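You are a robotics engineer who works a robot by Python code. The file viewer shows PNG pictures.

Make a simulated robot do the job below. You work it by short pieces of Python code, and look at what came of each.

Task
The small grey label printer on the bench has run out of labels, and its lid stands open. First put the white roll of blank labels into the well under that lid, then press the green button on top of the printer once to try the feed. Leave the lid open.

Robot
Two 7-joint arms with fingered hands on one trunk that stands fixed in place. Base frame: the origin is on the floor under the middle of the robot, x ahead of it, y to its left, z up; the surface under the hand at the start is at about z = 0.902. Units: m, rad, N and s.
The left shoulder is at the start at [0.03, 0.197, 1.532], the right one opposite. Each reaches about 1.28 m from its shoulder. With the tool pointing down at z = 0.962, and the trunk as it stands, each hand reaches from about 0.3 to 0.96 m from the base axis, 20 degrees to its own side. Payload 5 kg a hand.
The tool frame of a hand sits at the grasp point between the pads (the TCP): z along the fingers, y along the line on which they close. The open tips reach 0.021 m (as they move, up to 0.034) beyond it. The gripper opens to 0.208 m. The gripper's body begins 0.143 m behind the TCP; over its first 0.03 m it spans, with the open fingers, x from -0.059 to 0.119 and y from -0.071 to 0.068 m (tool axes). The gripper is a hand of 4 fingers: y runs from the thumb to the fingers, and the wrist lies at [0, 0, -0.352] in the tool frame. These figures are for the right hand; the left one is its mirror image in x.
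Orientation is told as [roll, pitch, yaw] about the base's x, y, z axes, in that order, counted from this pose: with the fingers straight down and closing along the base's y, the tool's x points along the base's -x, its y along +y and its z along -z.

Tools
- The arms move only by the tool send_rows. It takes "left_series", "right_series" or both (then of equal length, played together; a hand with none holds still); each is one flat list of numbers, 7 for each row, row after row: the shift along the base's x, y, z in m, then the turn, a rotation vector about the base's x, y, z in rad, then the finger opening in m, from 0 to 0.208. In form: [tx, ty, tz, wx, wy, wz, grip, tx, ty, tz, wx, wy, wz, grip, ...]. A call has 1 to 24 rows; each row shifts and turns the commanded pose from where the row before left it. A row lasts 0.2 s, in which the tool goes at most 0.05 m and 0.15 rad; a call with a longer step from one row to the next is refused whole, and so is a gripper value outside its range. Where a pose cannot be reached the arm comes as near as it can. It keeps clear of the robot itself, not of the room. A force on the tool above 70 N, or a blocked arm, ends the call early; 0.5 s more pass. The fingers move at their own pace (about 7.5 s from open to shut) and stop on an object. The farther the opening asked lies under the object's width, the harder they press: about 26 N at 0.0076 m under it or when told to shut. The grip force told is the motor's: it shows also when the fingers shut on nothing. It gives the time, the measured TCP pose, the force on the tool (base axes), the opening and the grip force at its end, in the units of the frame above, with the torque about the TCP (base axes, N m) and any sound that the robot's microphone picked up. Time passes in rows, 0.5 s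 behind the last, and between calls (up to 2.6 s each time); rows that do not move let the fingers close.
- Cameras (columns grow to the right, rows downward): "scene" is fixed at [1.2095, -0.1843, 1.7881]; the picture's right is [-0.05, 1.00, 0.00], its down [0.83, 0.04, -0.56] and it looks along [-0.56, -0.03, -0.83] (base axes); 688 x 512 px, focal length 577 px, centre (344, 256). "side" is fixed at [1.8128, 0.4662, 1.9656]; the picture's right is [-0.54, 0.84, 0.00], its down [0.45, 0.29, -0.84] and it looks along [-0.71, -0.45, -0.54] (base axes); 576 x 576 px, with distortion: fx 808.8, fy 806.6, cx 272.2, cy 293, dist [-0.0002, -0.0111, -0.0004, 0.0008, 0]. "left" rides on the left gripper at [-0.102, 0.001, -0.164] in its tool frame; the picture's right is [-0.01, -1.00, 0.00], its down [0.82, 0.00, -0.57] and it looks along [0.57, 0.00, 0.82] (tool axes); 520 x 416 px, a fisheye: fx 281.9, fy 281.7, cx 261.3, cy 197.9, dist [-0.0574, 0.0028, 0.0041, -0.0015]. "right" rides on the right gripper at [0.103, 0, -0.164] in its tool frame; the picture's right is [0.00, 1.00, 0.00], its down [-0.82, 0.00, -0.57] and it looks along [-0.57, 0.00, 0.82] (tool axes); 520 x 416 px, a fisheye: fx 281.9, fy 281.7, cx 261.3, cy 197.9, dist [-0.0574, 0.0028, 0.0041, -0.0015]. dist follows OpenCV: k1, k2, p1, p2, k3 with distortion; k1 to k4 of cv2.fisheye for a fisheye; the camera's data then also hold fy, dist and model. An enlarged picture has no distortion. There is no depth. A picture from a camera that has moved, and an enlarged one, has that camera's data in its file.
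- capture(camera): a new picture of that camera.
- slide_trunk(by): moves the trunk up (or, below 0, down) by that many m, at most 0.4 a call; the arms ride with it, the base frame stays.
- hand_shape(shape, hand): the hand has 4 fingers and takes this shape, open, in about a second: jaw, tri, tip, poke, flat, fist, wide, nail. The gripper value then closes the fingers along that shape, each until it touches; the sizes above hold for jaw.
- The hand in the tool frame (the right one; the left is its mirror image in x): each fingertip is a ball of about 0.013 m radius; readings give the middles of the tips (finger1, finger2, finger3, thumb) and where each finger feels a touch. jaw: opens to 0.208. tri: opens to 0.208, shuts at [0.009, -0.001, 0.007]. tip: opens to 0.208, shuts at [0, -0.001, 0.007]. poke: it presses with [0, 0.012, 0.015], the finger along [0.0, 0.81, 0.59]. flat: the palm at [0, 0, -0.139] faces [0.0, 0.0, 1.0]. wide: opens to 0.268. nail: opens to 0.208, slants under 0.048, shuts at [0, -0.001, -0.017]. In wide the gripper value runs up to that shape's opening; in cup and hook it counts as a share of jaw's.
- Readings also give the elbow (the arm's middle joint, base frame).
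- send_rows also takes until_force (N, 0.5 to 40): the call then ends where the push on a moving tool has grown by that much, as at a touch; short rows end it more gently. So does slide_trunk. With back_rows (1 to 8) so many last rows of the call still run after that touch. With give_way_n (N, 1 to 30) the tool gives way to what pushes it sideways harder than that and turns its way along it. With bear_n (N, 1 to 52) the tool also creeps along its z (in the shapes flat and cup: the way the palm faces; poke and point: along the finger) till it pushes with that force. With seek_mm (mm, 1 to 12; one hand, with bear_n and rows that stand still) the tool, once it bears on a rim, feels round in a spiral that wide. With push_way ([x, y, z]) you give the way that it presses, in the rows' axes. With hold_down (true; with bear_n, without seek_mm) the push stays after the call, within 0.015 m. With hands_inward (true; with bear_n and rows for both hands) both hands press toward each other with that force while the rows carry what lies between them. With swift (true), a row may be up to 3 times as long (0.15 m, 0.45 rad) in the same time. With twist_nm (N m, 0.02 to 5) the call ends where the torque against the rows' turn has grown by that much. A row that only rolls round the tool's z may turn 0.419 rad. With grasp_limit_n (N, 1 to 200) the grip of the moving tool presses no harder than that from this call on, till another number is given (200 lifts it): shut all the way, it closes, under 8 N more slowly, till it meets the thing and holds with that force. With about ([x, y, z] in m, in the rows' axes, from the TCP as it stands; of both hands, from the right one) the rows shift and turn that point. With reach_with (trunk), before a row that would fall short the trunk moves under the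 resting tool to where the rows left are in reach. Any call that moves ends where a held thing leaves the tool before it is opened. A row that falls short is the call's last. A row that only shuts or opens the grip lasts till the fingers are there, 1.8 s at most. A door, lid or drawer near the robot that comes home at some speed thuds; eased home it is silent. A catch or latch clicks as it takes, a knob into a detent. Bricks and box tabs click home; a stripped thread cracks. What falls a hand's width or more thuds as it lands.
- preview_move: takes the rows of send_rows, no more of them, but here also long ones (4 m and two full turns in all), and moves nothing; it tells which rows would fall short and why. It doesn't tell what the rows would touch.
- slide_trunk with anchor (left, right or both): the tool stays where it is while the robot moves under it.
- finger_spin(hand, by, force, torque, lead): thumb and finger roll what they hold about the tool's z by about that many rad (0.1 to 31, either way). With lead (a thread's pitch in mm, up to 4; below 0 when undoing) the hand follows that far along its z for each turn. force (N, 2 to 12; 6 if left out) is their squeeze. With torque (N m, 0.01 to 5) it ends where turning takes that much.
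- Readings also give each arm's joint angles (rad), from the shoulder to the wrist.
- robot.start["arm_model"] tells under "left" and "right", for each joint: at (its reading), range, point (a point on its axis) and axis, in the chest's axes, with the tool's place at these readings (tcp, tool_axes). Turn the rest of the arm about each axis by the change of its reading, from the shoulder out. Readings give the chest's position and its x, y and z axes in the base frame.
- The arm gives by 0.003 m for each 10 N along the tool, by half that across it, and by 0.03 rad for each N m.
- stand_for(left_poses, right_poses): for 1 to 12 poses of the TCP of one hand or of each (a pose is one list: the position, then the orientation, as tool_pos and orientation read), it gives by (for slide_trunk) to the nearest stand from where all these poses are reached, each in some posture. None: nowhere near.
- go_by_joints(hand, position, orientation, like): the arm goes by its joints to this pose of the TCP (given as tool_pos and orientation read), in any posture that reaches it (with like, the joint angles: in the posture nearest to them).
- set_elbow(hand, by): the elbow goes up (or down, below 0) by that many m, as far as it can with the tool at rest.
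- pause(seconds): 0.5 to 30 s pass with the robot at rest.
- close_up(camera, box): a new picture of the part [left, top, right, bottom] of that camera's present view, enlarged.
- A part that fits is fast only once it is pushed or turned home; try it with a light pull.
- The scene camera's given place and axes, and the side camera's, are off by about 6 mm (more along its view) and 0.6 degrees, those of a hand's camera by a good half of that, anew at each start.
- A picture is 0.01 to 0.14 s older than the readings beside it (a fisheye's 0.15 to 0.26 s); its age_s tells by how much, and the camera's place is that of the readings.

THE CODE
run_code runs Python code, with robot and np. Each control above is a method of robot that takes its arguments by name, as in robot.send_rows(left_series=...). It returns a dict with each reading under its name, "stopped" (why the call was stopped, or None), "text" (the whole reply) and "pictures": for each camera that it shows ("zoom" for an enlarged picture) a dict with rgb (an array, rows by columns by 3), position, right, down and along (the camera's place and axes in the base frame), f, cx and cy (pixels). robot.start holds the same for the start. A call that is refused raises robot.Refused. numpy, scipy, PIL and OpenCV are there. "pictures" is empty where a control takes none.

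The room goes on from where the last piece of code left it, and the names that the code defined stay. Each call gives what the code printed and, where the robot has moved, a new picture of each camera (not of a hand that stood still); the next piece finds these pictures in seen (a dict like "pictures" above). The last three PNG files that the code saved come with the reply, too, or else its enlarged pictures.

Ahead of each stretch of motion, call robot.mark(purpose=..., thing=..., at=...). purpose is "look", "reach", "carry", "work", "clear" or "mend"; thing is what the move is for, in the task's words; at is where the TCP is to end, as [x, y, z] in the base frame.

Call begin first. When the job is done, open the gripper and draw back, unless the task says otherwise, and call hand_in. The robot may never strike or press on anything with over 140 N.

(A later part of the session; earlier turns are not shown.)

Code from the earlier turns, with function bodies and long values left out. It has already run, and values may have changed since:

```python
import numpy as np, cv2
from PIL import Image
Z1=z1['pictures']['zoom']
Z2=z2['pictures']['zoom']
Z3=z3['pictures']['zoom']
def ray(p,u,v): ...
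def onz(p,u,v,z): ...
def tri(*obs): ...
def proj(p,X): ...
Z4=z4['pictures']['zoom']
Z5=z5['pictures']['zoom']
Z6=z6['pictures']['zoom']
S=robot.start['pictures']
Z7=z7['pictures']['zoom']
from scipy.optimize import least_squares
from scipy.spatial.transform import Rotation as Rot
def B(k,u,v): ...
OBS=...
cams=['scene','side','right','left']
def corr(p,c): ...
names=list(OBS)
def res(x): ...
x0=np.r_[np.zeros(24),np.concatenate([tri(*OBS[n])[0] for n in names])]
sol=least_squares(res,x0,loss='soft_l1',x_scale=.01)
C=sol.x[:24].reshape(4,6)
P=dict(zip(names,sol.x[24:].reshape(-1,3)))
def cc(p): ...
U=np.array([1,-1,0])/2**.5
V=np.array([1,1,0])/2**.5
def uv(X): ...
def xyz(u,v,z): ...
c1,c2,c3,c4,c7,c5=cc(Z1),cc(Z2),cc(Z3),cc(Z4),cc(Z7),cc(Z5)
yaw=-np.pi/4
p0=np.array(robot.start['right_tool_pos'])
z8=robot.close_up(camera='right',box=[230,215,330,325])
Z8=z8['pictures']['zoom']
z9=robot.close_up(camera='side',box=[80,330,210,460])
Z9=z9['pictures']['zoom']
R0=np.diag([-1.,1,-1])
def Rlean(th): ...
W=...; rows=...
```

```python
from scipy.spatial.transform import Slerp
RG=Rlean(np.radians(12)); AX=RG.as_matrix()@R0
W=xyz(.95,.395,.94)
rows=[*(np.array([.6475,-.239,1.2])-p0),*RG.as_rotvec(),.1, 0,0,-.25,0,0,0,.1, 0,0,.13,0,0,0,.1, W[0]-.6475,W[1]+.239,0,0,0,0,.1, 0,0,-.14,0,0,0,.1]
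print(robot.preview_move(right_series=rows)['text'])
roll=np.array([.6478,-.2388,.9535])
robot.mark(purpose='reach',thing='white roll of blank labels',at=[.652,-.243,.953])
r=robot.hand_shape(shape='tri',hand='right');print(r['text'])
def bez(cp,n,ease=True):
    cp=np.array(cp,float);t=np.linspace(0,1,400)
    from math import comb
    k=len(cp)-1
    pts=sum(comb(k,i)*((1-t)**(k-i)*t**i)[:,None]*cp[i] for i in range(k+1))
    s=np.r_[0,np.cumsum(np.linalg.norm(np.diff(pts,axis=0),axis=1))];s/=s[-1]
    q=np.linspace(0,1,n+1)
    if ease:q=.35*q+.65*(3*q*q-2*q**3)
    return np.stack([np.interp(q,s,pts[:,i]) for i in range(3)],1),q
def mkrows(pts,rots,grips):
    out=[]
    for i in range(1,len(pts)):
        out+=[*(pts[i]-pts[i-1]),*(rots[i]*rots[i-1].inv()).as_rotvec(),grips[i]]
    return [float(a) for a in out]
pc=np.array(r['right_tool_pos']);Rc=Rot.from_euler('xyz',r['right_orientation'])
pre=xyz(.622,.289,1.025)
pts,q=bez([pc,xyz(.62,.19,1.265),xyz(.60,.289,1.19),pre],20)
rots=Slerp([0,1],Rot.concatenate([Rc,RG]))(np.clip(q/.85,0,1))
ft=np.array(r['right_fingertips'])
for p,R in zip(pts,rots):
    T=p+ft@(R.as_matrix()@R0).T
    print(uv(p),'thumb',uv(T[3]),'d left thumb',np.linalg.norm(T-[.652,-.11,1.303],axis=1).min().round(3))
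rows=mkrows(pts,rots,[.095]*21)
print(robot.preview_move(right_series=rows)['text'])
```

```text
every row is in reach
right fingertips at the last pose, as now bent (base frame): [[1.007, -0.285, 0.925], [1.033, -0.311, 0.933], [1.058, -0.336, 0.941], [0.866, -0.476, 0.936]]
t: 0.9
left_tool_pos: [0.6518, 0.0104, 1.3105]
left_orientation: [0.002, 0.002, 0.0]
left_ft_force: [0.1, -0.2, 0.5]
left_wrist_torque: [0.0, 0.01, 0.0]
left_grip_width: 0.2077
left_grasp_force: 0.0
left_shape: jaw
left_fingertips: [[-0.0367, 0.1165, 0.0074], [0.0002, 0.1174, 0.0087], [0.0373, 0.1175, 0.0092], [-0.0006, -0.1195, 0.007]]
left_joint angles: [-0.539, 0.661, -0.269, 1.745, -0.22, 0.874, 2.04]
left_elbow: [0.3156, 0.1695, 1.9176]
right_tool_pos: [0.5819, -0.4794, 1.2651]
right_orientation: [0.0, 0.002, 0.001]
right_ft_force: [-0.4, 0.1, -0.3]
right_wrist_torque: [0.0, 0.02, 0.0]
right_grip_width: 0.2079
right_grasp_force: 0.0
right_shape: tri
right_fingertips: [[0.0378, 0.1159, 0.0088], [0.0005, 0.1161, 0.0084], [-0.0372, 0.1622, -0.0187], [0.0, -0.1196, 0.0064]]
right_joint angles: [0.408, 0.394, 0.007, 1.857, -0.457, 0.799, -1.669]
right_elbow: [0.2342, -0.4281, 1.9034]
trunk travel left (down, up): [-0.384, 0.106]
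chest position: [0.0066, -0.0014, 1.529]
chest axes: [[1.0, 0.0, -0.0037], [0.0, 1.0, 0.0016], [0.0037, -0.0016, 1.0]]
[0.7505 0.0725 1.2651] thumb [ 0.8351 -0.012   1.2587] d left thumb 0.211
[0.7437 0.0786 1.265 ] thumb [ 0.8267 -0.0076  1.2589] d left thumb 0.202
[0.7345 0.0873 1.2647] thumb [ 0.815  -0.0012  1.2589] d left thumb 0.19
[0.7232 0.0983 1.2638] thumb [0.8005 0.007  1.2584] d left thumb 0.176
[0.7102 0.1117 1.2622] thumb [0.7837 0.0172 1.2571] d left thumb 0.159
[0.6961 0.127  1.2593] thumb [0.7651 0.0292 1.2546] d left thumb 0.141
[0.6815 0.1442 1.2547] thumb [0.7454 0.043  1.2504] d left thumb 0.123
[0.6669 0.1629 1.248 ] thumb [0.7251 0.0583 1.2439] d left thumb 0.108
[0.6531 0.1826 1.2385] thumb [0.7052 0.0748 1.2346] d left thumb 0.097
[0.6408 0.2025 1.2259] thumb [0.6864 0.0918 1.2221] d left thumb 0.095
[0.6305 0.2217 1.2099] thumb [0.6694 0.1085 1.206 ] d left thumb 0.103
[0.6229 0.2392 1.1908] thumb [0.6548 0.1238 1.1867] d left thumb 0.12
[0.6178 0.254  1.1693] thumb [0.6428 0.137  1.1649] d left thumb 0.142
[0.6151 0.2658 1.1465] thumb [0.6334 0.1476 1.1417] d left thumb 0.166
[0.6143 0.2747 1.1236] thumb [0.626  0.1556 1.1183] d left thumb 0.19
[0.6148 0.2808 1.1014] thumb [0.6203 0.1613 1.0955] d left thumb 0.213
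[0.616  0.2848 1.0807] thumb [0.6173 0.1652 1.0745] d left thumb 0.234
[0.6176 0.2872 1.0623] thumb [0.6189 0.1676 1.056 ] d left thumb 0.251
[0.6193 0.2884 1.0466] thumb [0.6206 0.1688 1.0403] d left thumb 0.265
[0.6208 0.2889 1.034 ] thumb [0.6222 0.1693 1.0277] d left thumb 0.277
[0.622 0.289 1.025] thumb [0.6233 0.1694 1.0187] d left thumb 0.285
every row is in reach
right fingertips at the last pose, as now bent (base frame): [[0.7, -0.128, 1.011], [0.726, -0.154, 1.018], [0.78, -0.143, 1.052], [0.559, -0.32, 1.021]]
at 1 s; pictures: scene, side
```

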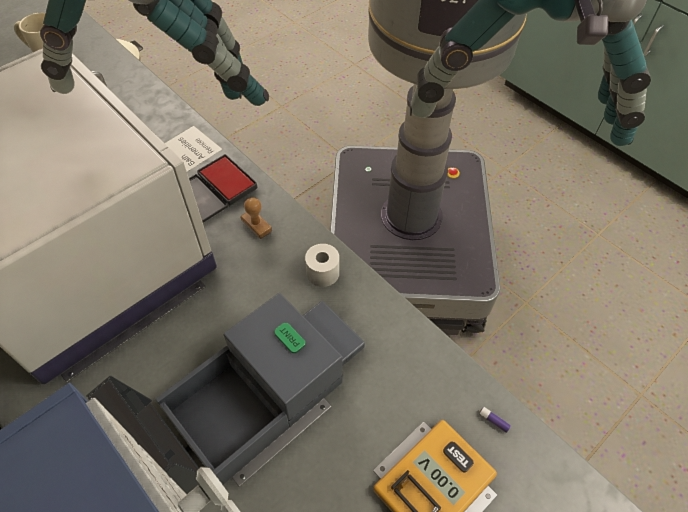

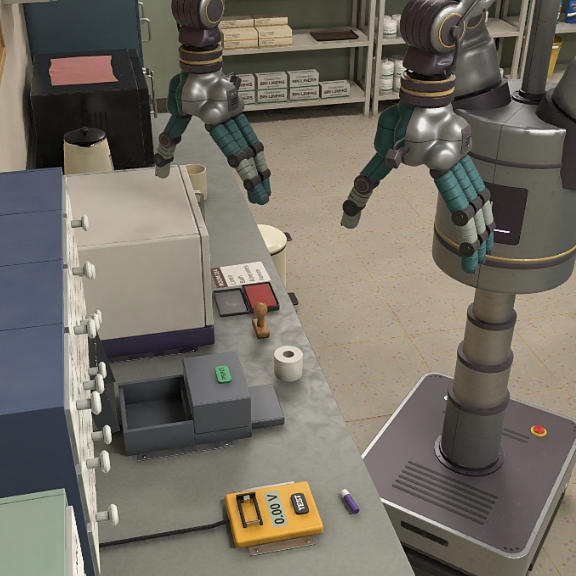

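```python
RP=Rot.from_rotvec([0,0,np.radians(25)])*RG; AP=RP.as_matrix()@R0
print(AP.T)
# grasp: roll axis point 14 mm under its top lies at tool (0.009,-0.001,0.014)
G=roll+[0,0,-.016]-AP@np.array([.009,-.001,.014]);print('G',G)
pre=G+np.array([-.006,.002,.07])
pts,q=bez([pc,xyz(.64,.15,1.265),xyz(.60,.28,1.17),pre],20)
rots=Slerp([0,1],Rot.concatenate([Rc,RP]))(np.clip(q/.7,0,1))
ok=True
for p,R in zip(pts,rots):
    A=R.as_matrix()@R0
    T=p+ft@A.T;w=p-A[:,2]*.352
    d=np.linalg.norm(T-[.652,-.11,1.303],axis=1).min();t=uv(T[3])
    print(uv(p),'thumb',t,'d left thumb',d.round(3),'wrist',np.linalg.norm(w[:2]-[.652,-.11]).round(3))
    if d<.07 or (t[0]>.72 and t[2]<1.23): ok=False
rows=mkrows(pts,rots,[.09]*21)
pv=robot.preview_move(right_series=rows)['text'];print(pv,ok)
if ok and 'every row' in pv:
    robot.mark(purpose='reach',thing='white roll of blank labels',at=G.tolist())
    r=robot.send_rows(right_series=rows);print(r['text'])
    cmd=pts[-1].copy()
```

```text
[[-0.9192  0.3345 -0.2079]
 [ 0.342   0.9397  0.    ]
 [ 0.1954 -0.0711 -0.9781]]
G [ 0.6537 -0.2399  0.9531]
[0.7505 0.0725 1.2651] thumb [ 0.8351 -0.012   1.2587] d left thumb 0.211 wrist 0.376
[0.7433 0.0776 1.265 ] thumb [ 0.8271 -0.0078  1.2587] d left thumb 0.203 wrist 0.368
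[0.7337 0.0851 1.2643] thumb [ 0.8161 -0.0016  1.2582] d left thumb 0.191 wrist 0.356
[0.722  0.0949 1.2627] thumb [0.8028 0.0067 1.2568] d left thumb 0.177 wrist 0.342
[0.7089 0.1069 1.2598] thumb [0.7878 0.017  1.2541] d left thumb 0.16 wrist 0.325
[0.6951 0.1211 1.2551] thumb [0.7717 0.0292 1.2496] d left thumb 0.143 wrist 0.306
[0.6813 0.1371 1.2482] thumb [0.7553 0.0432 1.2428] d left thumb 0.124 wrist 0.286
[0.6679 0.1545 1.2389] thumb [0.7392 0.0584 1.2337] d left thumb 0.108 wrist 0.265
[0.6557 0.1728 1.2272] thumb [0.724  0.0745 1.2219] d left thumb 0.095 wrist 0.244
[0.6448 0.1913 1.2129] thumb [0.71   0.0909 1.2076] d left thumb 0.091 wrist 0.224
[0.6358 0.2093 1.1964] thumb [0.6977 0.107  1.191 ] d left thumb 0.096 wrist 0.205
[0.6287 0.2263 1.1779] thumb [0.6873 0.122  1.1723] d left thumb 0.109 wrist 0.187
[0.6235 0.2417 1.1579] thumb [0.6788 0.1356 1.1521] d left thumb 0.128 wrist 0.172
[0.6202 0.255  1.1371] thumb [0.6723 0.1473 1.1309] d left thumb 0.15 wrist 0.16
[0.6187 0.2659 1.116 ] thumb [0.6704 0.1581 1.1097] d left thumb 0.172 wrist 0.149
[0.6185 0.2744 1.0955] thumb [0.6703 0.1666 1.0892] d left thumb 0.193 wrist 0.14
[0.6194 0.2807 1.0761] thumb [0.6712 0.1728 1.0699] d left thumb 0.213 wrist 0.134
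[0.621  0.2849 1.0587] thumb [0.6728 0.1771 1.0524] d left thumb 0.231 wrist 0.13
[0.6229 0.2876 1.0437] thumb [0.6746 0.1797 1.0374] d left thumb 0.246 wrist 0.128
[0.6247 0.2891 1.0317] thumb [0.6765 0.1812 1.0254] d left thumb 0.258 wrist 0.127
[0.6262 0.2898 1.0231] thumb [0.6779 0.1819 1.0168] d left thumb 0.267 wrist 0.126
every row is in reach
right fingertips at the last pose, as now bent (base frame): [[0.654, -0.116, 1.008], [0.688, -0.128, 1.016], [0.732, -0.095, 1.05], [0.606, -0.35, 1.019]] False
at 1 s; pictures: scene, side
```

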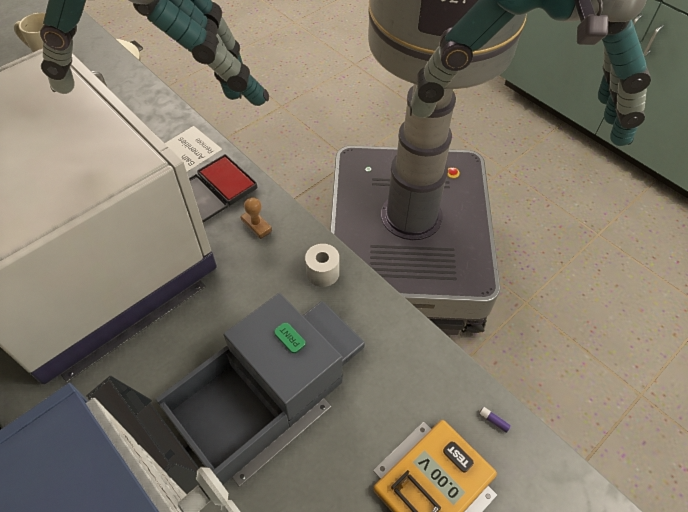

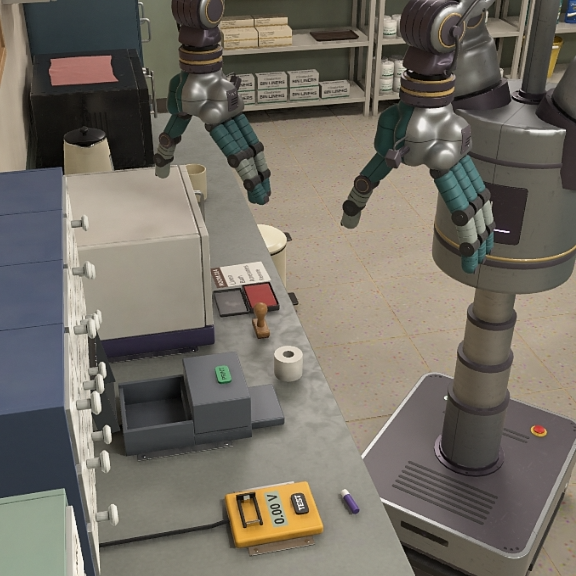

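```python
pts,q=bez([pc,xyz(.61,.15,1.268),xyz(.60,.28,1.17),pre],20)
rots=Slerp([0,1],Rot.concatenate([Rc,RP]))(np.clip(q/.7,0,1))
ok=True
for p,R in zip(pts,rots):
    A=R.as_matrix()@R0
    T=p+ft@A.T
    d=np.linalg.norm(T-[.652,-.11,1.303],axis=1).min();t=uv(T[3])
    if d<.07 or (t[0]>.72 and t[2]<1.23): ok=False;print(t,d)
rows=mkrows(pts,rots,[.09]*21)
pv=robot.preview_move(right_series=rows)['text'];print(pv,ok)
if ok and 'every row' in pv:
    robot.mark(purpose='reach',thing='white roll of blank labels',at=G.tolist())
    r=robot.send_rows(right_series=rows);print(r['text'])
    cmd=pts[-1].copy()
```

```text
every row is in reach
right fingertips at the last pose, as now bent (base frame): [[0.654, -0.116, 1.009], [0.688, -0.128, 1.016], [0.732, -0.095, 1.051], [0.606, -0.35, 1.019]] True
t: 6.1
left_tool_pos: [0.6519, 0.0109, 1.3105]
left_orientation: [0.002, 0.002, 0.0]
left_ft_force: [0.1, -1.0, 0.4]
left_wrist_torque: [-0.01, -0.02, 0.0]
left_grip_width: 0.2077
left_grasp_force: 0.1
left_shape: jaw
left_fingertips: [[-0.0367, 0.1165, 0.0074], [0.0002, 0.1174, 0.0087], [0.0373, 0.1175, 0.0092], [-0.0006, -0.1195, 0.007]]
left_joint angles: [-0.543, 0.661, -0.269, 1.747, -0.222, 0.874, 2.042]
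left_elbow: [0.3184, 0.1676, 1.9173]
right_tool_pos: [0.6457, -0.2367, 1.0257]
right_orientation: [0.004, -0.209, -0.348]
right_ft_force: [-0.3, 0.4, -0.1]
right_wrist_torque: [-0.01, -0.01, 0.02]
right_grip_width: 0.0894
right_grasp_force: 0.0
right_shape: tri
right_fingertips: [[0.0367, 0.0571, 0.0087], [-0.0002, 0.0572, 0.0078], [-0.0372, 0.1651, -0.021], [0.0, -0.0607, 0.0044]]
right_joint angles: [-0.281, 0.956, -0.489, 2.018, -0.876, 0.03, -0.361]
right_elbow: [0.4342, -0.1934, 1.7968]
right joints allow a turn about the tool's z of: [5.585, -3.142]
trunk travel left (down, up): [-0.384, 0.106]
chest position: [0.0062, -0.0004, 1.5305]
chest axes: [[1.0, 0.0, -0.0041], [0.0, 1.0, 0.0005], [0.0041, -0.0005, 1.0]]
at 6 s; pictures: scene, right, side
```

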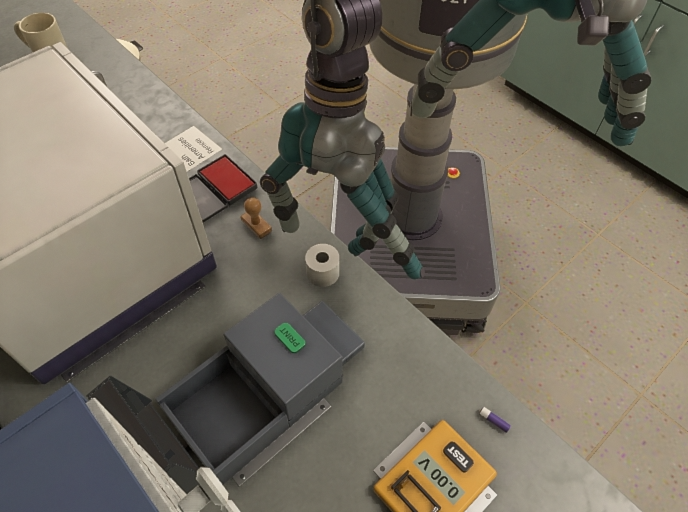

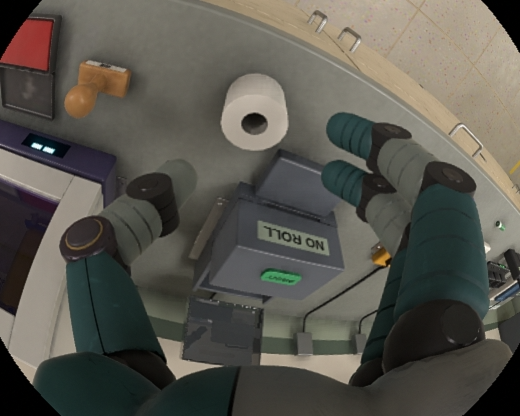

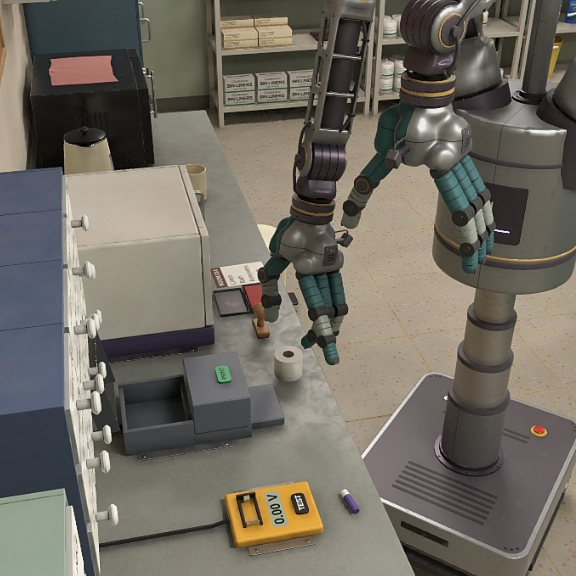

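```python
za=robot.close_up(camera='scene',box=[250,150,440,295]);ZA=za['pictures']['zoom'];ZA['cam']='scene'
zb=robot.close_up(camera='side',box=[245,255,375,385]);ZB=zb['pictures']['zoom'];ZB['cam']='side'
zc=robot.close_up(camera='right',box=[140,60,390,310]);ZC=zc['pictures']['zoom']
pm=np.array(r['right_tool_pos']);Am=Rot.from_euler('xyz',r['right_orientation']).as_matrix()@R0
T=pm+np.array(r['right_fingertips'])@Am.T
def draw(p,pts,name):
    im=p['rgb'].copy()
    for u,v in proj(p,pts): cv2.circle(im,(int(round(u)),int(round(v))),3,(255,0,0),-1)
    Image.fromarray(im).resize((im.shape[1]*3//2,im.shape[0]*3//2)).save(name)
allp=np.vstack([T,roll,P['btn'],P['c1'],P['c2'],P['c3'],P['c4'],P['t1']])
draw(cc(ZA),allp,'a.png');draw(cc(ZB),allp,'b.png');draw(ZC,allp,'c.png')
```

```text
at 6 s; pictures: a.png, b.png, c.png
```

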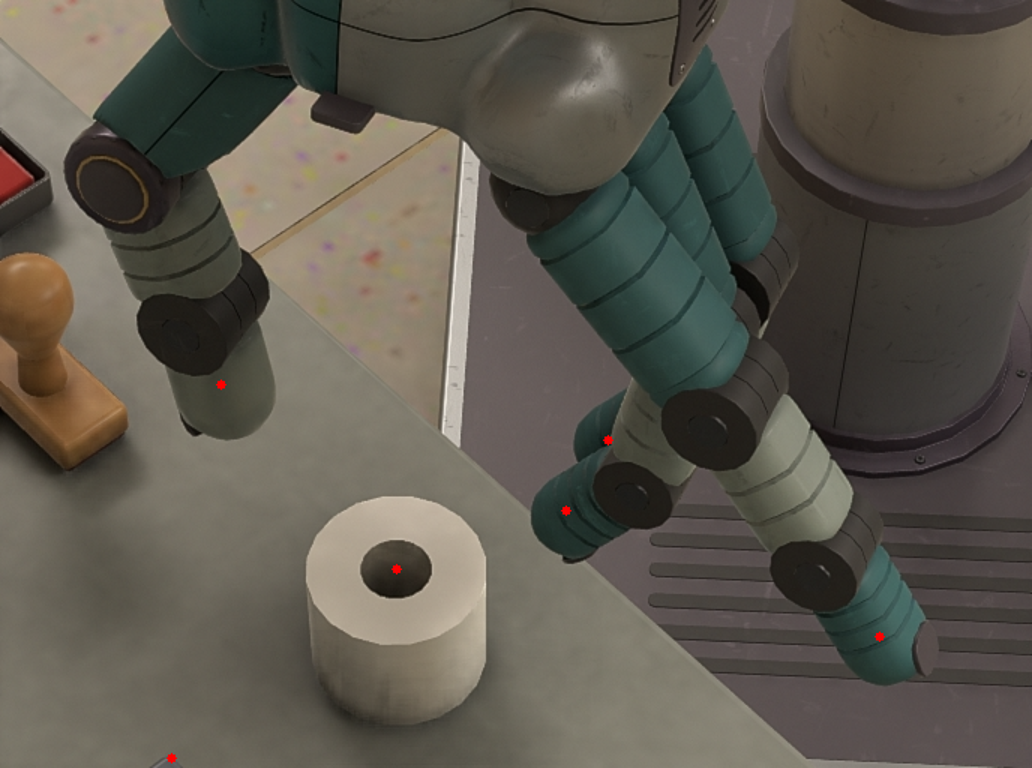

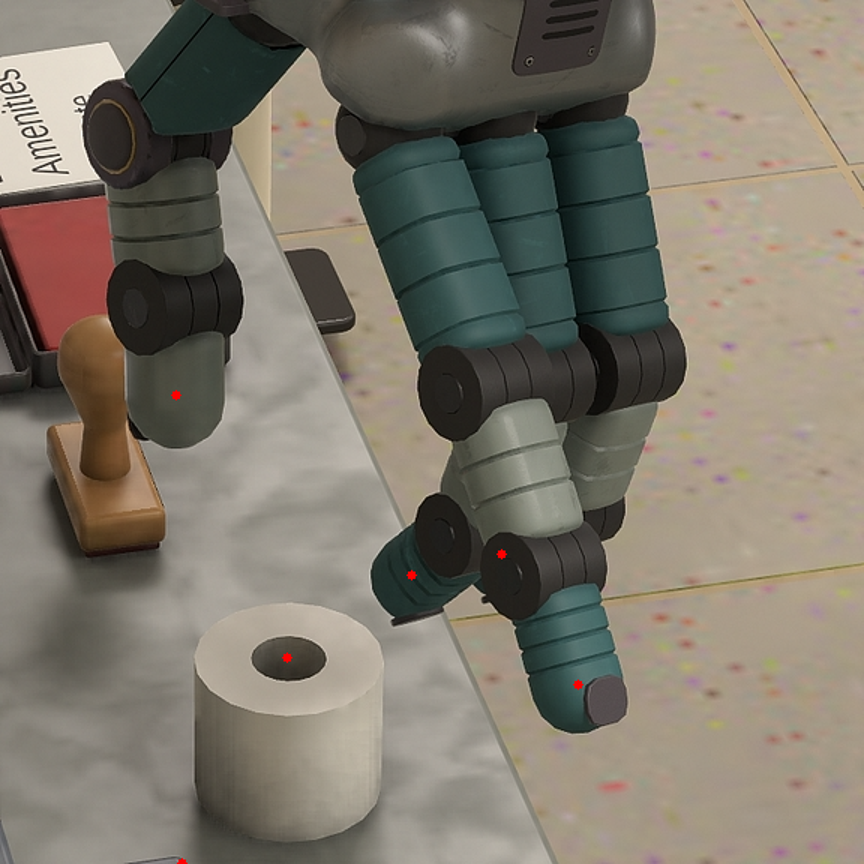

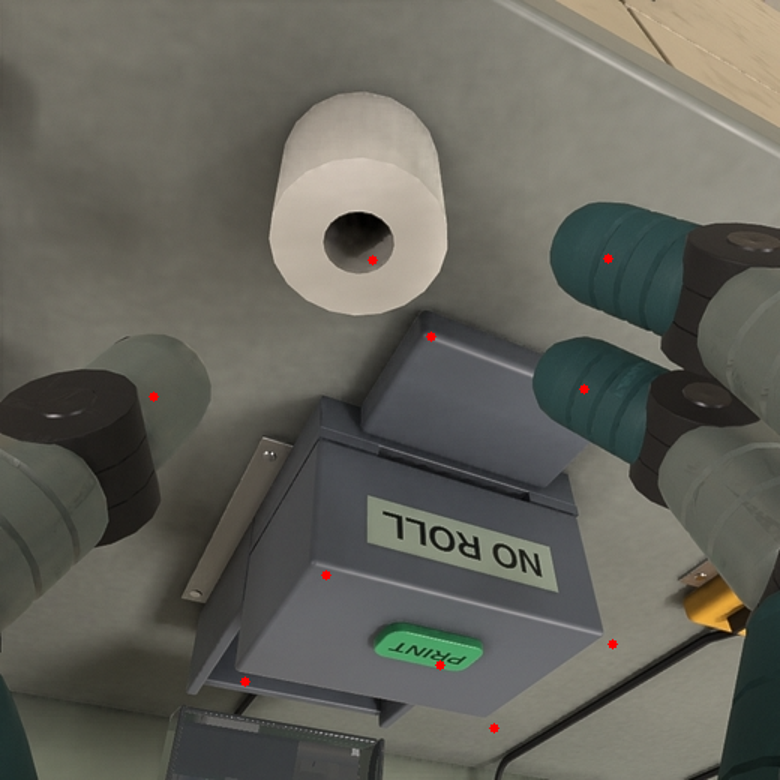

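```python
ZC['cam']='right'
def corr(p,c):
    q=dict(p);M=np.stack([p['right'],p['down'],p['along']],1)
    R=Rot.from_rotvec(M@c[3:]).as_matrix()
    q['position']=p['position']+M@c[:3]
    for a in('right','down','along'):q[a]=R@p[a]
    return q
def K(u,v): return (ZC,u/1.5-.17,v/1.5-.17)
OBS['roll'].append(K(358.5,242));OBS['btn'].append(K(428,650));OBS['c1'].append(K(312,563));OBS['c2'].append(K(236,671));OBS['c3'].append(K(484,717));OBS['c4'].append(K(603,632));OBS['t1'].append(K(420,316))
OBS['wa'].append(K(188,695));OBS['wb'].append(K(386,727))
OBS.pop('lidtop');names=list(OBS)
x0=np.r_[np.zeros(24),np.concatenate([P[n] for n in names])]
sol=least_squares(res,x0,loss='soft_l1',x_scale=.01)
C=sol.x[:24].reshape(4,6);P=dict(zip(names,sol.x[24:].reshape(-1,3)))
print(C)
for n in names: print(n,P[n],uv(P[n]),[np.round(proj(cc(p),P[n])[0]-[u,v],1).tolist() for p,u,v in OBS[n]])
for n,a,b in (('f2 dip',(628,495),(440,535)),('th dip',(175,338),(130,300)),('th pip',(110,190),(110,135)),('f3 pip',(706,432),(447,393)),('f3 dip',(810,575),(507,575)),('f3 mcp',(530,208),(350,135)),('th ball',(228,394),(177,403)),('f2 ball',(572,517),(413,578))):
    X,e=tri((cc(ZA),a[0]/1.5,a[1]/1.5),(cc(ZB),b[0]/1.5,b[1]/1.5));print(n,(X-pm)@Am,e)
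```

```text
[[ 0.0009 -0.0014  0.0009  0.0022  0.008  -0.0015]
 [-0.0017 -0.0007  0.001   0.0043 -0.0003  0.0069]
 [ 0.0017  0.002   0.0003 -0.0082  0.0039  0.0008]
 [ 0.0014  0.0042  0.0027 -0.0063  0.0008  0.0042]]
roll [ 0.6445 -0.2395  0.9543] [0.6251 0.2864 0.9543] [[0.3, 0.4], [-0.2, -0.5], [0.3, -0.8], [0.4, -0.6], [0.0, -0.1]]
btn [ 0.828  -0.2741  1.0097] [0.7793 0.3917 1.0097] [[0.2, 0.4], [-1.5, -0.1], [-0.5, 0.4], [-0.6, 1.3], [0.4, 0.6]]
c1 [ 0.7485 -0.2989  1.0034] [0.7407 0.3179 1.0034] [[-1.1, 0.1], [1.1, -0.1], [0.6, -0.1], [0.5, -0.3]]
c2 [ 0.8246 -0.3749  1.0043] [0.8481 0.318  1.0043] [[0.9, 0.4], [-1.0, 0.2], [0.9, 1.7], [0.3, 1.1], [-0.5, -0.3]]
c3 [ 0.9278 -0.2709  1.0043] [0.8476 0.4645 1.0043] [[-0.6, 0.8], [0.6, -0.9], [-0.0, 0.2], [0.3, -0.5]]
c4 [ 0.8531 -0.1951  1.0023] [0.7412 0.4653 1.0023] [[-0.2, -2.0], [-0.8, 0.1], [-0.7, -0.8], [0.0, -0.3]]
s1 [ 0.8959 -0.2237  0.9056] [0.7917 0.4753 0.9056] [[0.7, 0.6], [-1.0, -1.0], [-0.5, 0.2]]
s2 [ 1.0052 -0.3345  0.906 ] [0.9473 0.4742 0.906 ] [[0.1, -0.1], [-0.1, 0.0]]
s3 [ 0.686  -0.4605  0.9063] [0.8107 0.1595 0.9063] [[-1.3, 0.8], [2.0, -0.1], [0.0, 0.0]]
t1 [ 0.7107 -0.2369  0.9164] [0.6701 0.335  0.9164] [[-2.0, -0.9], [0.1, 2.7], [0.9, -0.1], [-1.0, 0.6], [-0.2, 1.0]]
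t2 [ 0.7876 -0.161   0.9184] [0.6708 0.4431 0.9184] [[0.1, -1.6], [0.6, 1.4], [1.8, -0.5]]
wa [ 0.9173 -0.4646  0.9652] [0.9772 0.3201 0.9652] [[0.3, -0.4], [0.3, 0.0], [-1.2, 2.0], [0.3, -0.0], [0.3, -1.3]]
wb [ 1.0194 -0.3627  0.9647] [0.9773 0.4644 0.9647] [[-0.9, 0.6], [2.0, -0.1], [0.6, 2.4], [-0.7, -0.7]]
wfb [ 0.9316 -0.27    0.9627] [0.8496 0.4678 0.9627] [[0.2, -0.2], [-0.2, 0.1]]
wfa [ 0.8267 -0.3761  0.9638] [0.8505 0.3187 0.9638] [[0.9, -0.9], [-1.5, 0.4]]
cabtop [ 1.1111 -0.3137  1.5313] [1.0075 0.5639 1.5313] [[-0.0, 0.0], [0.1, -0.0]]
uvtop [ 0.6435 -0.4355  1.1839] [0.7629 0.1471 1.1839] [[0.3, -0.1], [-0.6, -0.0], [-0.0, -0.0]]
stamp [ 0.5456 -0.3725  0.9685] [0.6492 0.1224 0.9685] [[0.6, 0.4], [0.5, -0.9], [-0.5, -0.1], [0.3, -0.3]]
f2 dip [-0.0124  0.0783 -0.0215] [0.0, 0.0]
th dip [-0.0193 -0.0671 -0.0314] [0.0008, 0.0008]
th pip [-0.0185 -0.0893 -0.0786] [0.0003, 0.0003]
f3 pip [-0.051   0.1071 -0.0901] [0.0, 0.0]
f3 dip [-0.0495  0.1427 -0.0497] [0.0002, 0.0002]
f3 mcp [-0.0515  0.0504 -0.1457] [0.0004, 0.0004]
th ball [ 0.0004 -0.0585  0.004 ] [0.0003, 0.0003]
f2 ball [-0.0003  0.0588  0.006 ] [0.0004, 0.0004]
at 6 s; pictures: none, as the robot has not moved
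```

```python
c9=cc(Z9);c7=cc(Z7);c1=cc(Z1)
print('far wall top outer/inner',uv(onz(c9,320,215,.964)),uv(onz(c9,320,226,.964)),'near wall inner/outer',uv(onz(c9,350,420,.964)),uv(onz(c9,350,432,.964)))
print('floor',[uv(onz(c9,320,315,z)) for z in (.908,.912,.916)])
print('rear inner',uv(onz(c9,199,350,.964)),'front',uv(onz(c9,457,320,.955)),uv(onz(c9,457,320,.964)))
def sdbox(p,lo,hi):
    d=np.maximum(np.array(lo)-p,p-np.array(hi));return np.linalg.norm(np.maximum(d,0),axis=1)+np.minimum(d.max(1),0)
BOX={'head':([.741,.318,.9],[.849,.466,1.004]),'wl':([.849,.318,.9],[.978,.327,.964]),'wr':([.849,.457,.9],[.978,.466,.964]),'rear':([.970,.318,.9],[.978,.466,.964]),'front':([.849,.318,.9],[.857,.466,.964]),'lid1':([.984,.318,.97],[1.03,.468,1.02]),'lid2':([.992,.318,1.02],[1.04,.468,1.06]),'lid3':([.998,.318,1.06],[1.04,.468,1.11])}
def chain(x,js,rad):
    js=np.array(js);o=[]
    for i in range(len(js)-1):
        for t in np.linspace(0,1,9):
            y,z=js[i]*(1-t)+js[i+1]*t;o.append([x,y,z,rad[i]*(1-t)+rad[i+1]*t])
    return o
def swing(js,ytip):
    js=np.array(js);b=js[-1];d=js[0]-b;L=np.linalg.norm(d)
    a=np.arcsin((ytip-b[0])/L)-np.arcsin(d[0]/L)
    return b+(js-b)@np.array([[np.cos(a),-np.sin(a)],[np.sin(a),np.cos(a)]])
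FJ=[(.057,.008),(.078,-.0215),(.0866,-.075),(.05,-.146)];TJ=[(-.0607,.0044),(-.068,-.031),(-.0893,-.0786),(-.04,-.15)];SJ=[(.165,-.021),(.143,-.05),(.107,-.09),(.05,-.146)]
fr=[.0135,.015,.017,.018];tr=[.015,.017,.02,.02]
def hand(shape,op):
    if shape=='tip': return np.array(chain(0,swing(FJ,.043+op/2),fr)+chain(0,swing(TJ,-.045-op/2),tr)+chain(.037,SJ,fr)+chain(-.037,SJ,fr)),np.array([0,0,.007])
    return np.array(chain(0,swing(FJ,.042+op/2),fr)+chain(0,swing(TJ,-.044-op/2),tr)+chain(.037,swing(FJ,.042+op/2),fr)+chain(-.037,SJ,fr)),np.array([.009,0,.007])
def clear(shape,R,u,v,depth,op,verbose=False):
    H,g=hand(shape,op);A=R.as_matrix()@R0
    X=xyz(u,v,.964-depth)+(H[:,:3]-g)@A.T;Q=np.stack([X@U,X@V,X[:,2]],1)
    d={k:(sdbox(Q,*b)-H[:,3]).min() for k,b in BOX.items()}
    d['roll']=min(u-.857,.970-u,v-.327,.457-v)-.03
    return {k:round(a,4) for k,a in d.items()} if verbose else min(d.values())
for shape in('tri','tip'):
  for yw in(-65,-55,-45,-35,-25,-20,-15,-10,-5,0):
    R=Rot.from_rotvec([0,0,np.radians(yw+45)])*RG
    best=max((clear(shape,R,u,v,.009,.008),u,v) for u in np.arange(.90,.94,.002) for v in np.arange(.38,.405,.002))
    print(shape,yw,np.round(best,4))
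```

```text
far wall top outer/inner [0.911  0.3175 0.964 ] [0.9118 0.3255 0.964 ] near wall inner/outer [0.9125 0.4585 0.964 ] [0.9132 0.4659 0.964 ]
floor [array([0.916 , 0.3191, 0.908 ]), array([0.9161, 0.324 , 0.912 ]), array([0.9162, 0.3289, 0.916 ])]
rear inner [0.9709 0.3989 0.964 ] front [0.8596 0.3936 0.955 ] [0.8604 0.4044 0.964 ]
tri -65 [-0.0093  0.93    0.384 ]
tri -55 [-0.0088  0.936   0.384 ]
tri -45 [-0.0066  0.938   0.386 ]
tri -35 [-0.0028  0.938   0.388 ]
tri -25 [-0.0008  0.928   0.388 ]
tri -20 [-0.0033  0.93    0.388 ]
tri -15 [-0.0073  0.93    0.398 ]
tri -10 [-0.0106  0.93    0.404 ]
tri -5 [-0.0128  0.93    0.404 ]
tri 0 [-0.0155  0.93    0.402 ]
tip -65 [-0.0022  0.932   0.388 ]
tip -55 [-0.0048  0.938   0.388 ]
tip -45 [-0.0054  0.928   0.39  ]
tip -35 [-0.0043  0.938   0.39  ]
tip -25 [-0.0023  0.938   0.39  ]
tip -20 [-0.0009  0.93    0.39  ]
tip -15 [0.0009 0.924  0.392 ]
tip -10 [-0.0014  0.928   0.396 ]
tip -5 [-0.0036  0.922   0.404 ]
tip 0 [-0.0111  0.928   0.404 ]
at 6 s; pictures: none, as the robot has not moved
```

```python
BOX['wl']=([.849,.318,.9],[.978,.3255,.964]);BOX['wr']=([.849,.4585,.9],[.978,.466,.964]);BOX['front']=([.849,.318,.9],[.859,.466,.964])
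def RY(yw,le): return Rot.from_euler('xyz',[0,-np.radians(le),np.radians(yw)])
for shape in('tri','tip'):
 for le in (6,9,12):
  for yw in(-30,-26,-22,-18,-14,-10):
    R=RY(yw,le)
    best=max((clear(shape,R,u,v,.008,.006),u,v) for u in np.arange(.91,.94,.002) for v in np.arange(.384,.402,.001))
    print(shape,le,yw,np.round(best,4))
for le in (6,9):
    R=RY(-24,le);W=xyz(.94,.395,.96)
    rows=[0,0,-.07,*(R*RP.inv()).as_rotvec(),.06, 0,0,.13,0,0,0,.06, W[0]-cmd[0],W[1]-cmd[1],0,0,0,0,.06, 0,0,-.13,0,0,0,.06]
    print(le,robot.preview_move(right_series=rows)['text'])
```

```text
tri 6 -30 [0.0002 0.932  0.387 ]
tri 6 -26 [0.0013 0.928  0.387 ]
tri 6 -22 [0.0012 0.926  0.386 ]
tri 6 -18 [-0.0025  0.926   0.394 ]
tri 6 -14 [-0.0054  0.928   0.397 ]
tri 6 -10 [-0.0078  0.928   0.402 ]
tri 9 -30 [0.0004 0.934  0.388 ]
tri 9 -26 [0.0015 0.926  0.387 ]
tri 9 -22 [0.0003 0.928  0.387 ]
tri 9 -18 [-0.0031  0.928   0.395 ]
tri 9 -14 [-0.0062  0.928   0.401 ]
tri 9 -10 [-0.0092  0.928   0.401 ]
tri 12 -30 [0.0008 0.928  0.388 ]
tri 12 -26 [0.0014 0.93   0.387 ]
tri 12 -22 [-0.0012  0.93    0.384 ]
tri 12 -18 [-0.0044  0.93    0.397 ]
tri 12 -14 [-0.0074  0.93    0.402 ]
tri 12 -10 [-0.0097  0.93    0.398 ]
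tip 6 -30 [-0.001  0.938  0.39 ]
tip 6 -26 [0.0001 0.938  0.39  ]
tip 6 -22 [0.0014 0.934  0.39  ]
tip 6 -18 [0.0029 0.928  0.39  ]
tip 6 -14 [0.0046 0.922  0.39  ]
tip 6 -10 [0.0035 0.922  0.394 ]
tip 9 -30 [-0.0009  0.938   0.39  ]
tip 9 -26 [0.0002 0.936  0.39  ]
tip 9 -22 [0.0014 0.934  0.39  ]
tip 9 -18 [0.0027 0.93   0.39  ]
tip 9 -14 [0.0042 0.924  0.391 ]
tip 9 -10 [0.0022 0.924  0.396 ]
tip 12 -30 [-0.0008  0.938   0.39  ]
tip 12 -26 [0.    0.938 0.39 ]
tip 12 -22 [0.001 0.934 0.39 ]
tip 12 -18 [0.0027 0.93   0.391 ]
tip 12 -14 [0.003 0.924 0.393]
tip 12 -10 [0.0008 0.926  0.398 ]
6 every row is in reach
right fingertips at the last pose, as now bent (base frame): [[0.933, -0.317, 0.943], [0.967, -0.332, 0.947], [1.042, -0.247, 0.979], [0.919, -0.439, 0.95]]
9 every row is in reach
right fingertips at the last pose, as now bent (base frame): [[0.934, -0.318, 0.941], [0.967, -0.332, 0.947], [1.04, -0.247, 0.981], [0.919, -0.439, 0.95]]
at 6 s; pictures: scene, side
```

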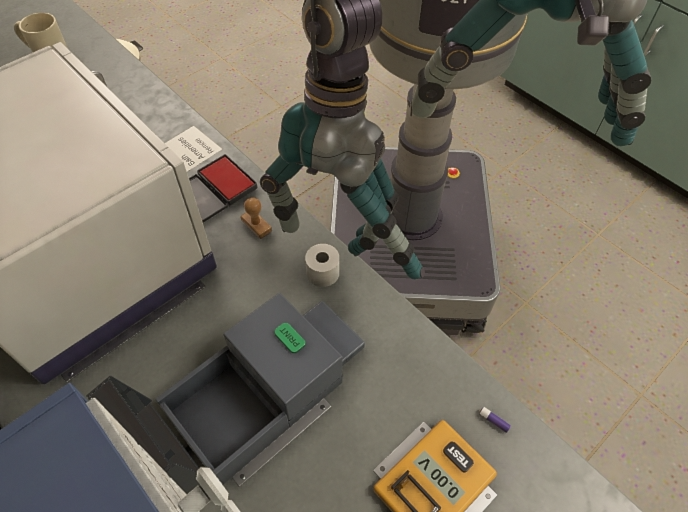

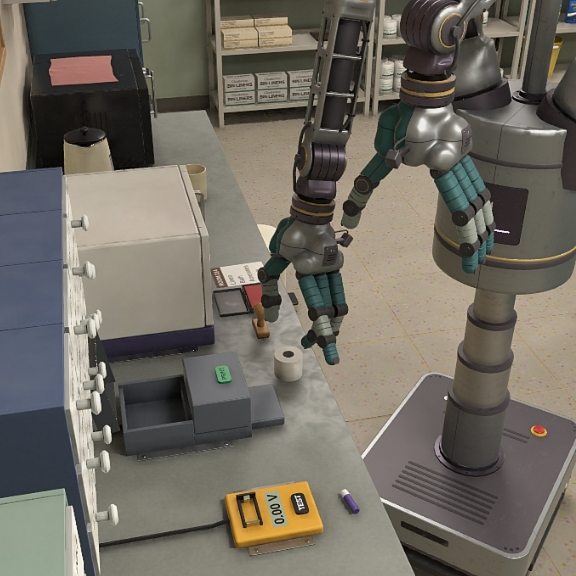

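```python
roll=P['roll'].copy()
RW=RY(-26,9);AW=RW.as_matrix()@R0
G=roll+[0,0,-.0095]-AW@np.array([.012,-.001,.007]);print(G)
def state(r):
    return np.array(r['right_tool_pos']),Rot.from_euler('xyz',r['right_orientation'])
def show(r):
    print('stopped',r['stopped'])
    print('\n'.join(l for l in r['text'].split('\n') if not l.startswith('left') and not l.startswith('chest axes')))
pm,Rm=state(r)
pts,q=bez([pm,G+[0,0,.03],G],8)
rots=Slerp([0,1],Rot.concatenate([Rm,RW]))(np.clip(q/.7,0,1))
robot.mark(purpose='reach',thing='white roll of blank labels',at=G.tolist())
r=robot.send_rows(right_series=mkrows(pts,rots,[.076]*9));show(r)
pm,Rm=state(r);print('roll top in tool',(roll-pm)@(Rm.as_matrix()@R0))
za=robot.close_up(camera='scene',box=[265,205,405,310]);zb=robot.close_up(camera='side',box=[245,305,345,405])
```

```text
[ 0.6546 -0.2433  0.9536]
stopped None
t: 8.0
right_tool_pos: [0.6556, -0.2434, 0.9533]
right_orientation: [-0.004, -0.159, -0.458]
right_ft_force: [-0.1, 1.0, -0.8]
right_wrist_torque: [0.0, -0.01, -0.03]
right_grip_width: 0.0763
right_grasp_force: 0.1
right_shape: tri
right_fingertips: [[0.0373, 0.0497, 0.008], [0.0003, 0.0493, 0.0078], [-0.0366, 0.1618, -0.018], [-0.0003, -0.0545, 0.0057]]
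right_joint angles: [-0.166, 1.084, -0.407, 1.876, -0.82, 0.086, -0.33]
right_elbow: [0.4693, -0.2117, 1.7316]
right joints allow a turn about the tool's z of: [5.411, -3.142]
trunk travel left (down, up): [-0.384, 0.106]
chest position: [0.0066, -0.0006, 1.5305]
roll top in tool [ 0.0114 -0.0014 -0.0029]
at 8 s; pictures: scene, right, side, 037_zoom.png, 038_zoom.png
```

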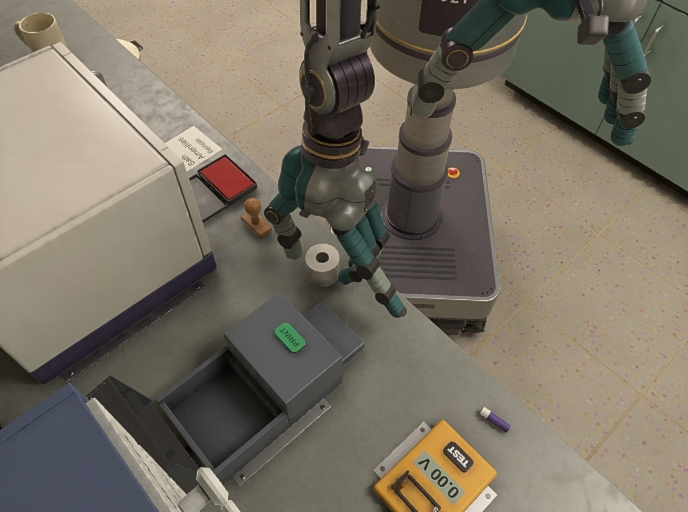

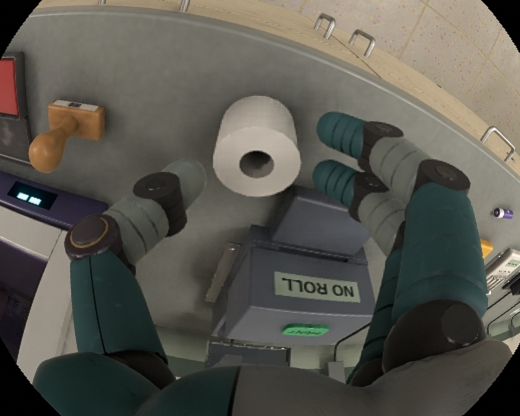

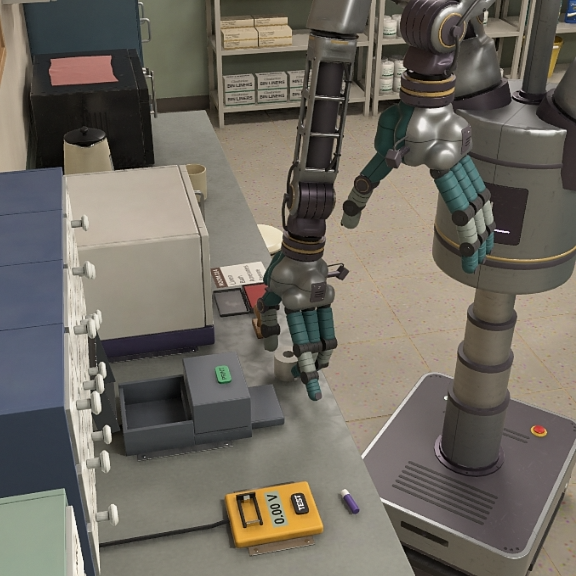

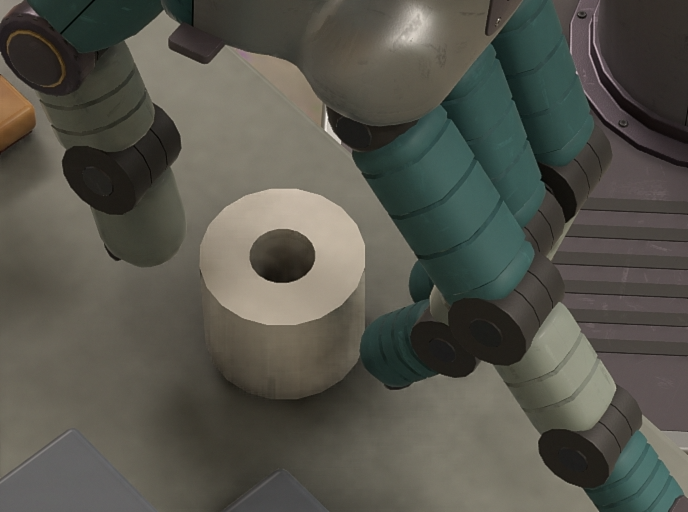

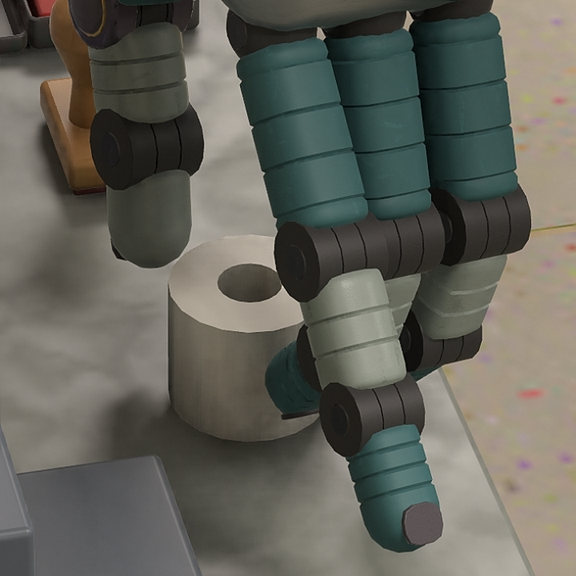

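```python
ZA=za['pictures']['zoom'];ZA['cam']='scene';ZB=zb['pictures']['zoom'];ZB['cam']='side'
th=tri((cc(ZA),144,227),(cc(ZB),150,226))[0];rt=tri((cc(ZA),282,255),(cc(ZB),249,283))[0];f2=tri((cc(ZA),395,352),(cc(ZB),303,382))[0]
print(th,rt,f2)
if rt[2]-th[2]>.005:
    robot.mark(purpose='reach',thing='white roll of blank labels',at=G.tolist())
    r=robot.send_rows(right_series=[0,0,0,0,0,0,0.0],grasp_limit_n=10);show(r)
```

```text
[ 0.633  -0.2897  0.9524] [ 0.6439 -0.2395  0.953 ] [ 0.6783 -0.197   0.947 ]
at 8 s; pictures: none, as the robot has not moved
```

```python
zl=robot.close_up(camera='left',box=[335,45,435,145]);ZL=zl['pictures']['zoom'];ZL['cam']='left'
zc=robot.close_up(camera='right',box=[150,60,380,290]);ZC2=zc['pictures']['zoom'];ZC2['cam']='right'
pm,Rm=state(r);Am=Rm.as_matrix()@R0
T=pm+np.array(r['right_fingertips'])@Am.T;print(T)
def draw2(p,name,T,rolltop,h=.052):
    im=cv2.resize(p['rgb'],None,fx=1.5,fy=1.5,interpolation=cv2.INTER_CUBIC)
    for X,rad in zip(T,(.013,.013,.013,.015)):
        d=X-p['position'];d/=np.linalg.norm(d);e1=np.cross(d,[0,0,1.]);e1/=np.linalg.norm(e1);e2=np.cross(d,e1)
        for u,v in proj(p,[X+rad*(np.cos(a)*e1+np.sin(a)*e2) for a in np.linspace(0,6.28,24)]): cv2.circle(im,(int(round(u*1.5)),int(round(v*1.5))),1,(255,0,0),-1)
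    for dz in (0,-h):
        for u,v in proj(p,[rolltop+[.0296*np.cos(a),.0296*np.sin(a),dz] for a in np.linspace(0,6.28,36)]): cv2.circle(im,(int(round(u*1.5)),int(round(v*1.5))),1,(0,0,255),-1)
    Image.fromarray(im).save(name)
draw2(cc(ZA),'a.png',T,roll);draw2(cc(ZB),'b.png',T,roll);draw2(cc(ZC2),'c.png',T,roll)
```

```text
[[ 0.6457 -0.1831  0.9393]
 [ 0.6783 -0.1996  0.9454]
 [ 0.7571 -0.113   0.9762]
 [ 0.6325 -0.2928  0.9479]]
at 8 s; pictures: a.png, b.png, c.png
```

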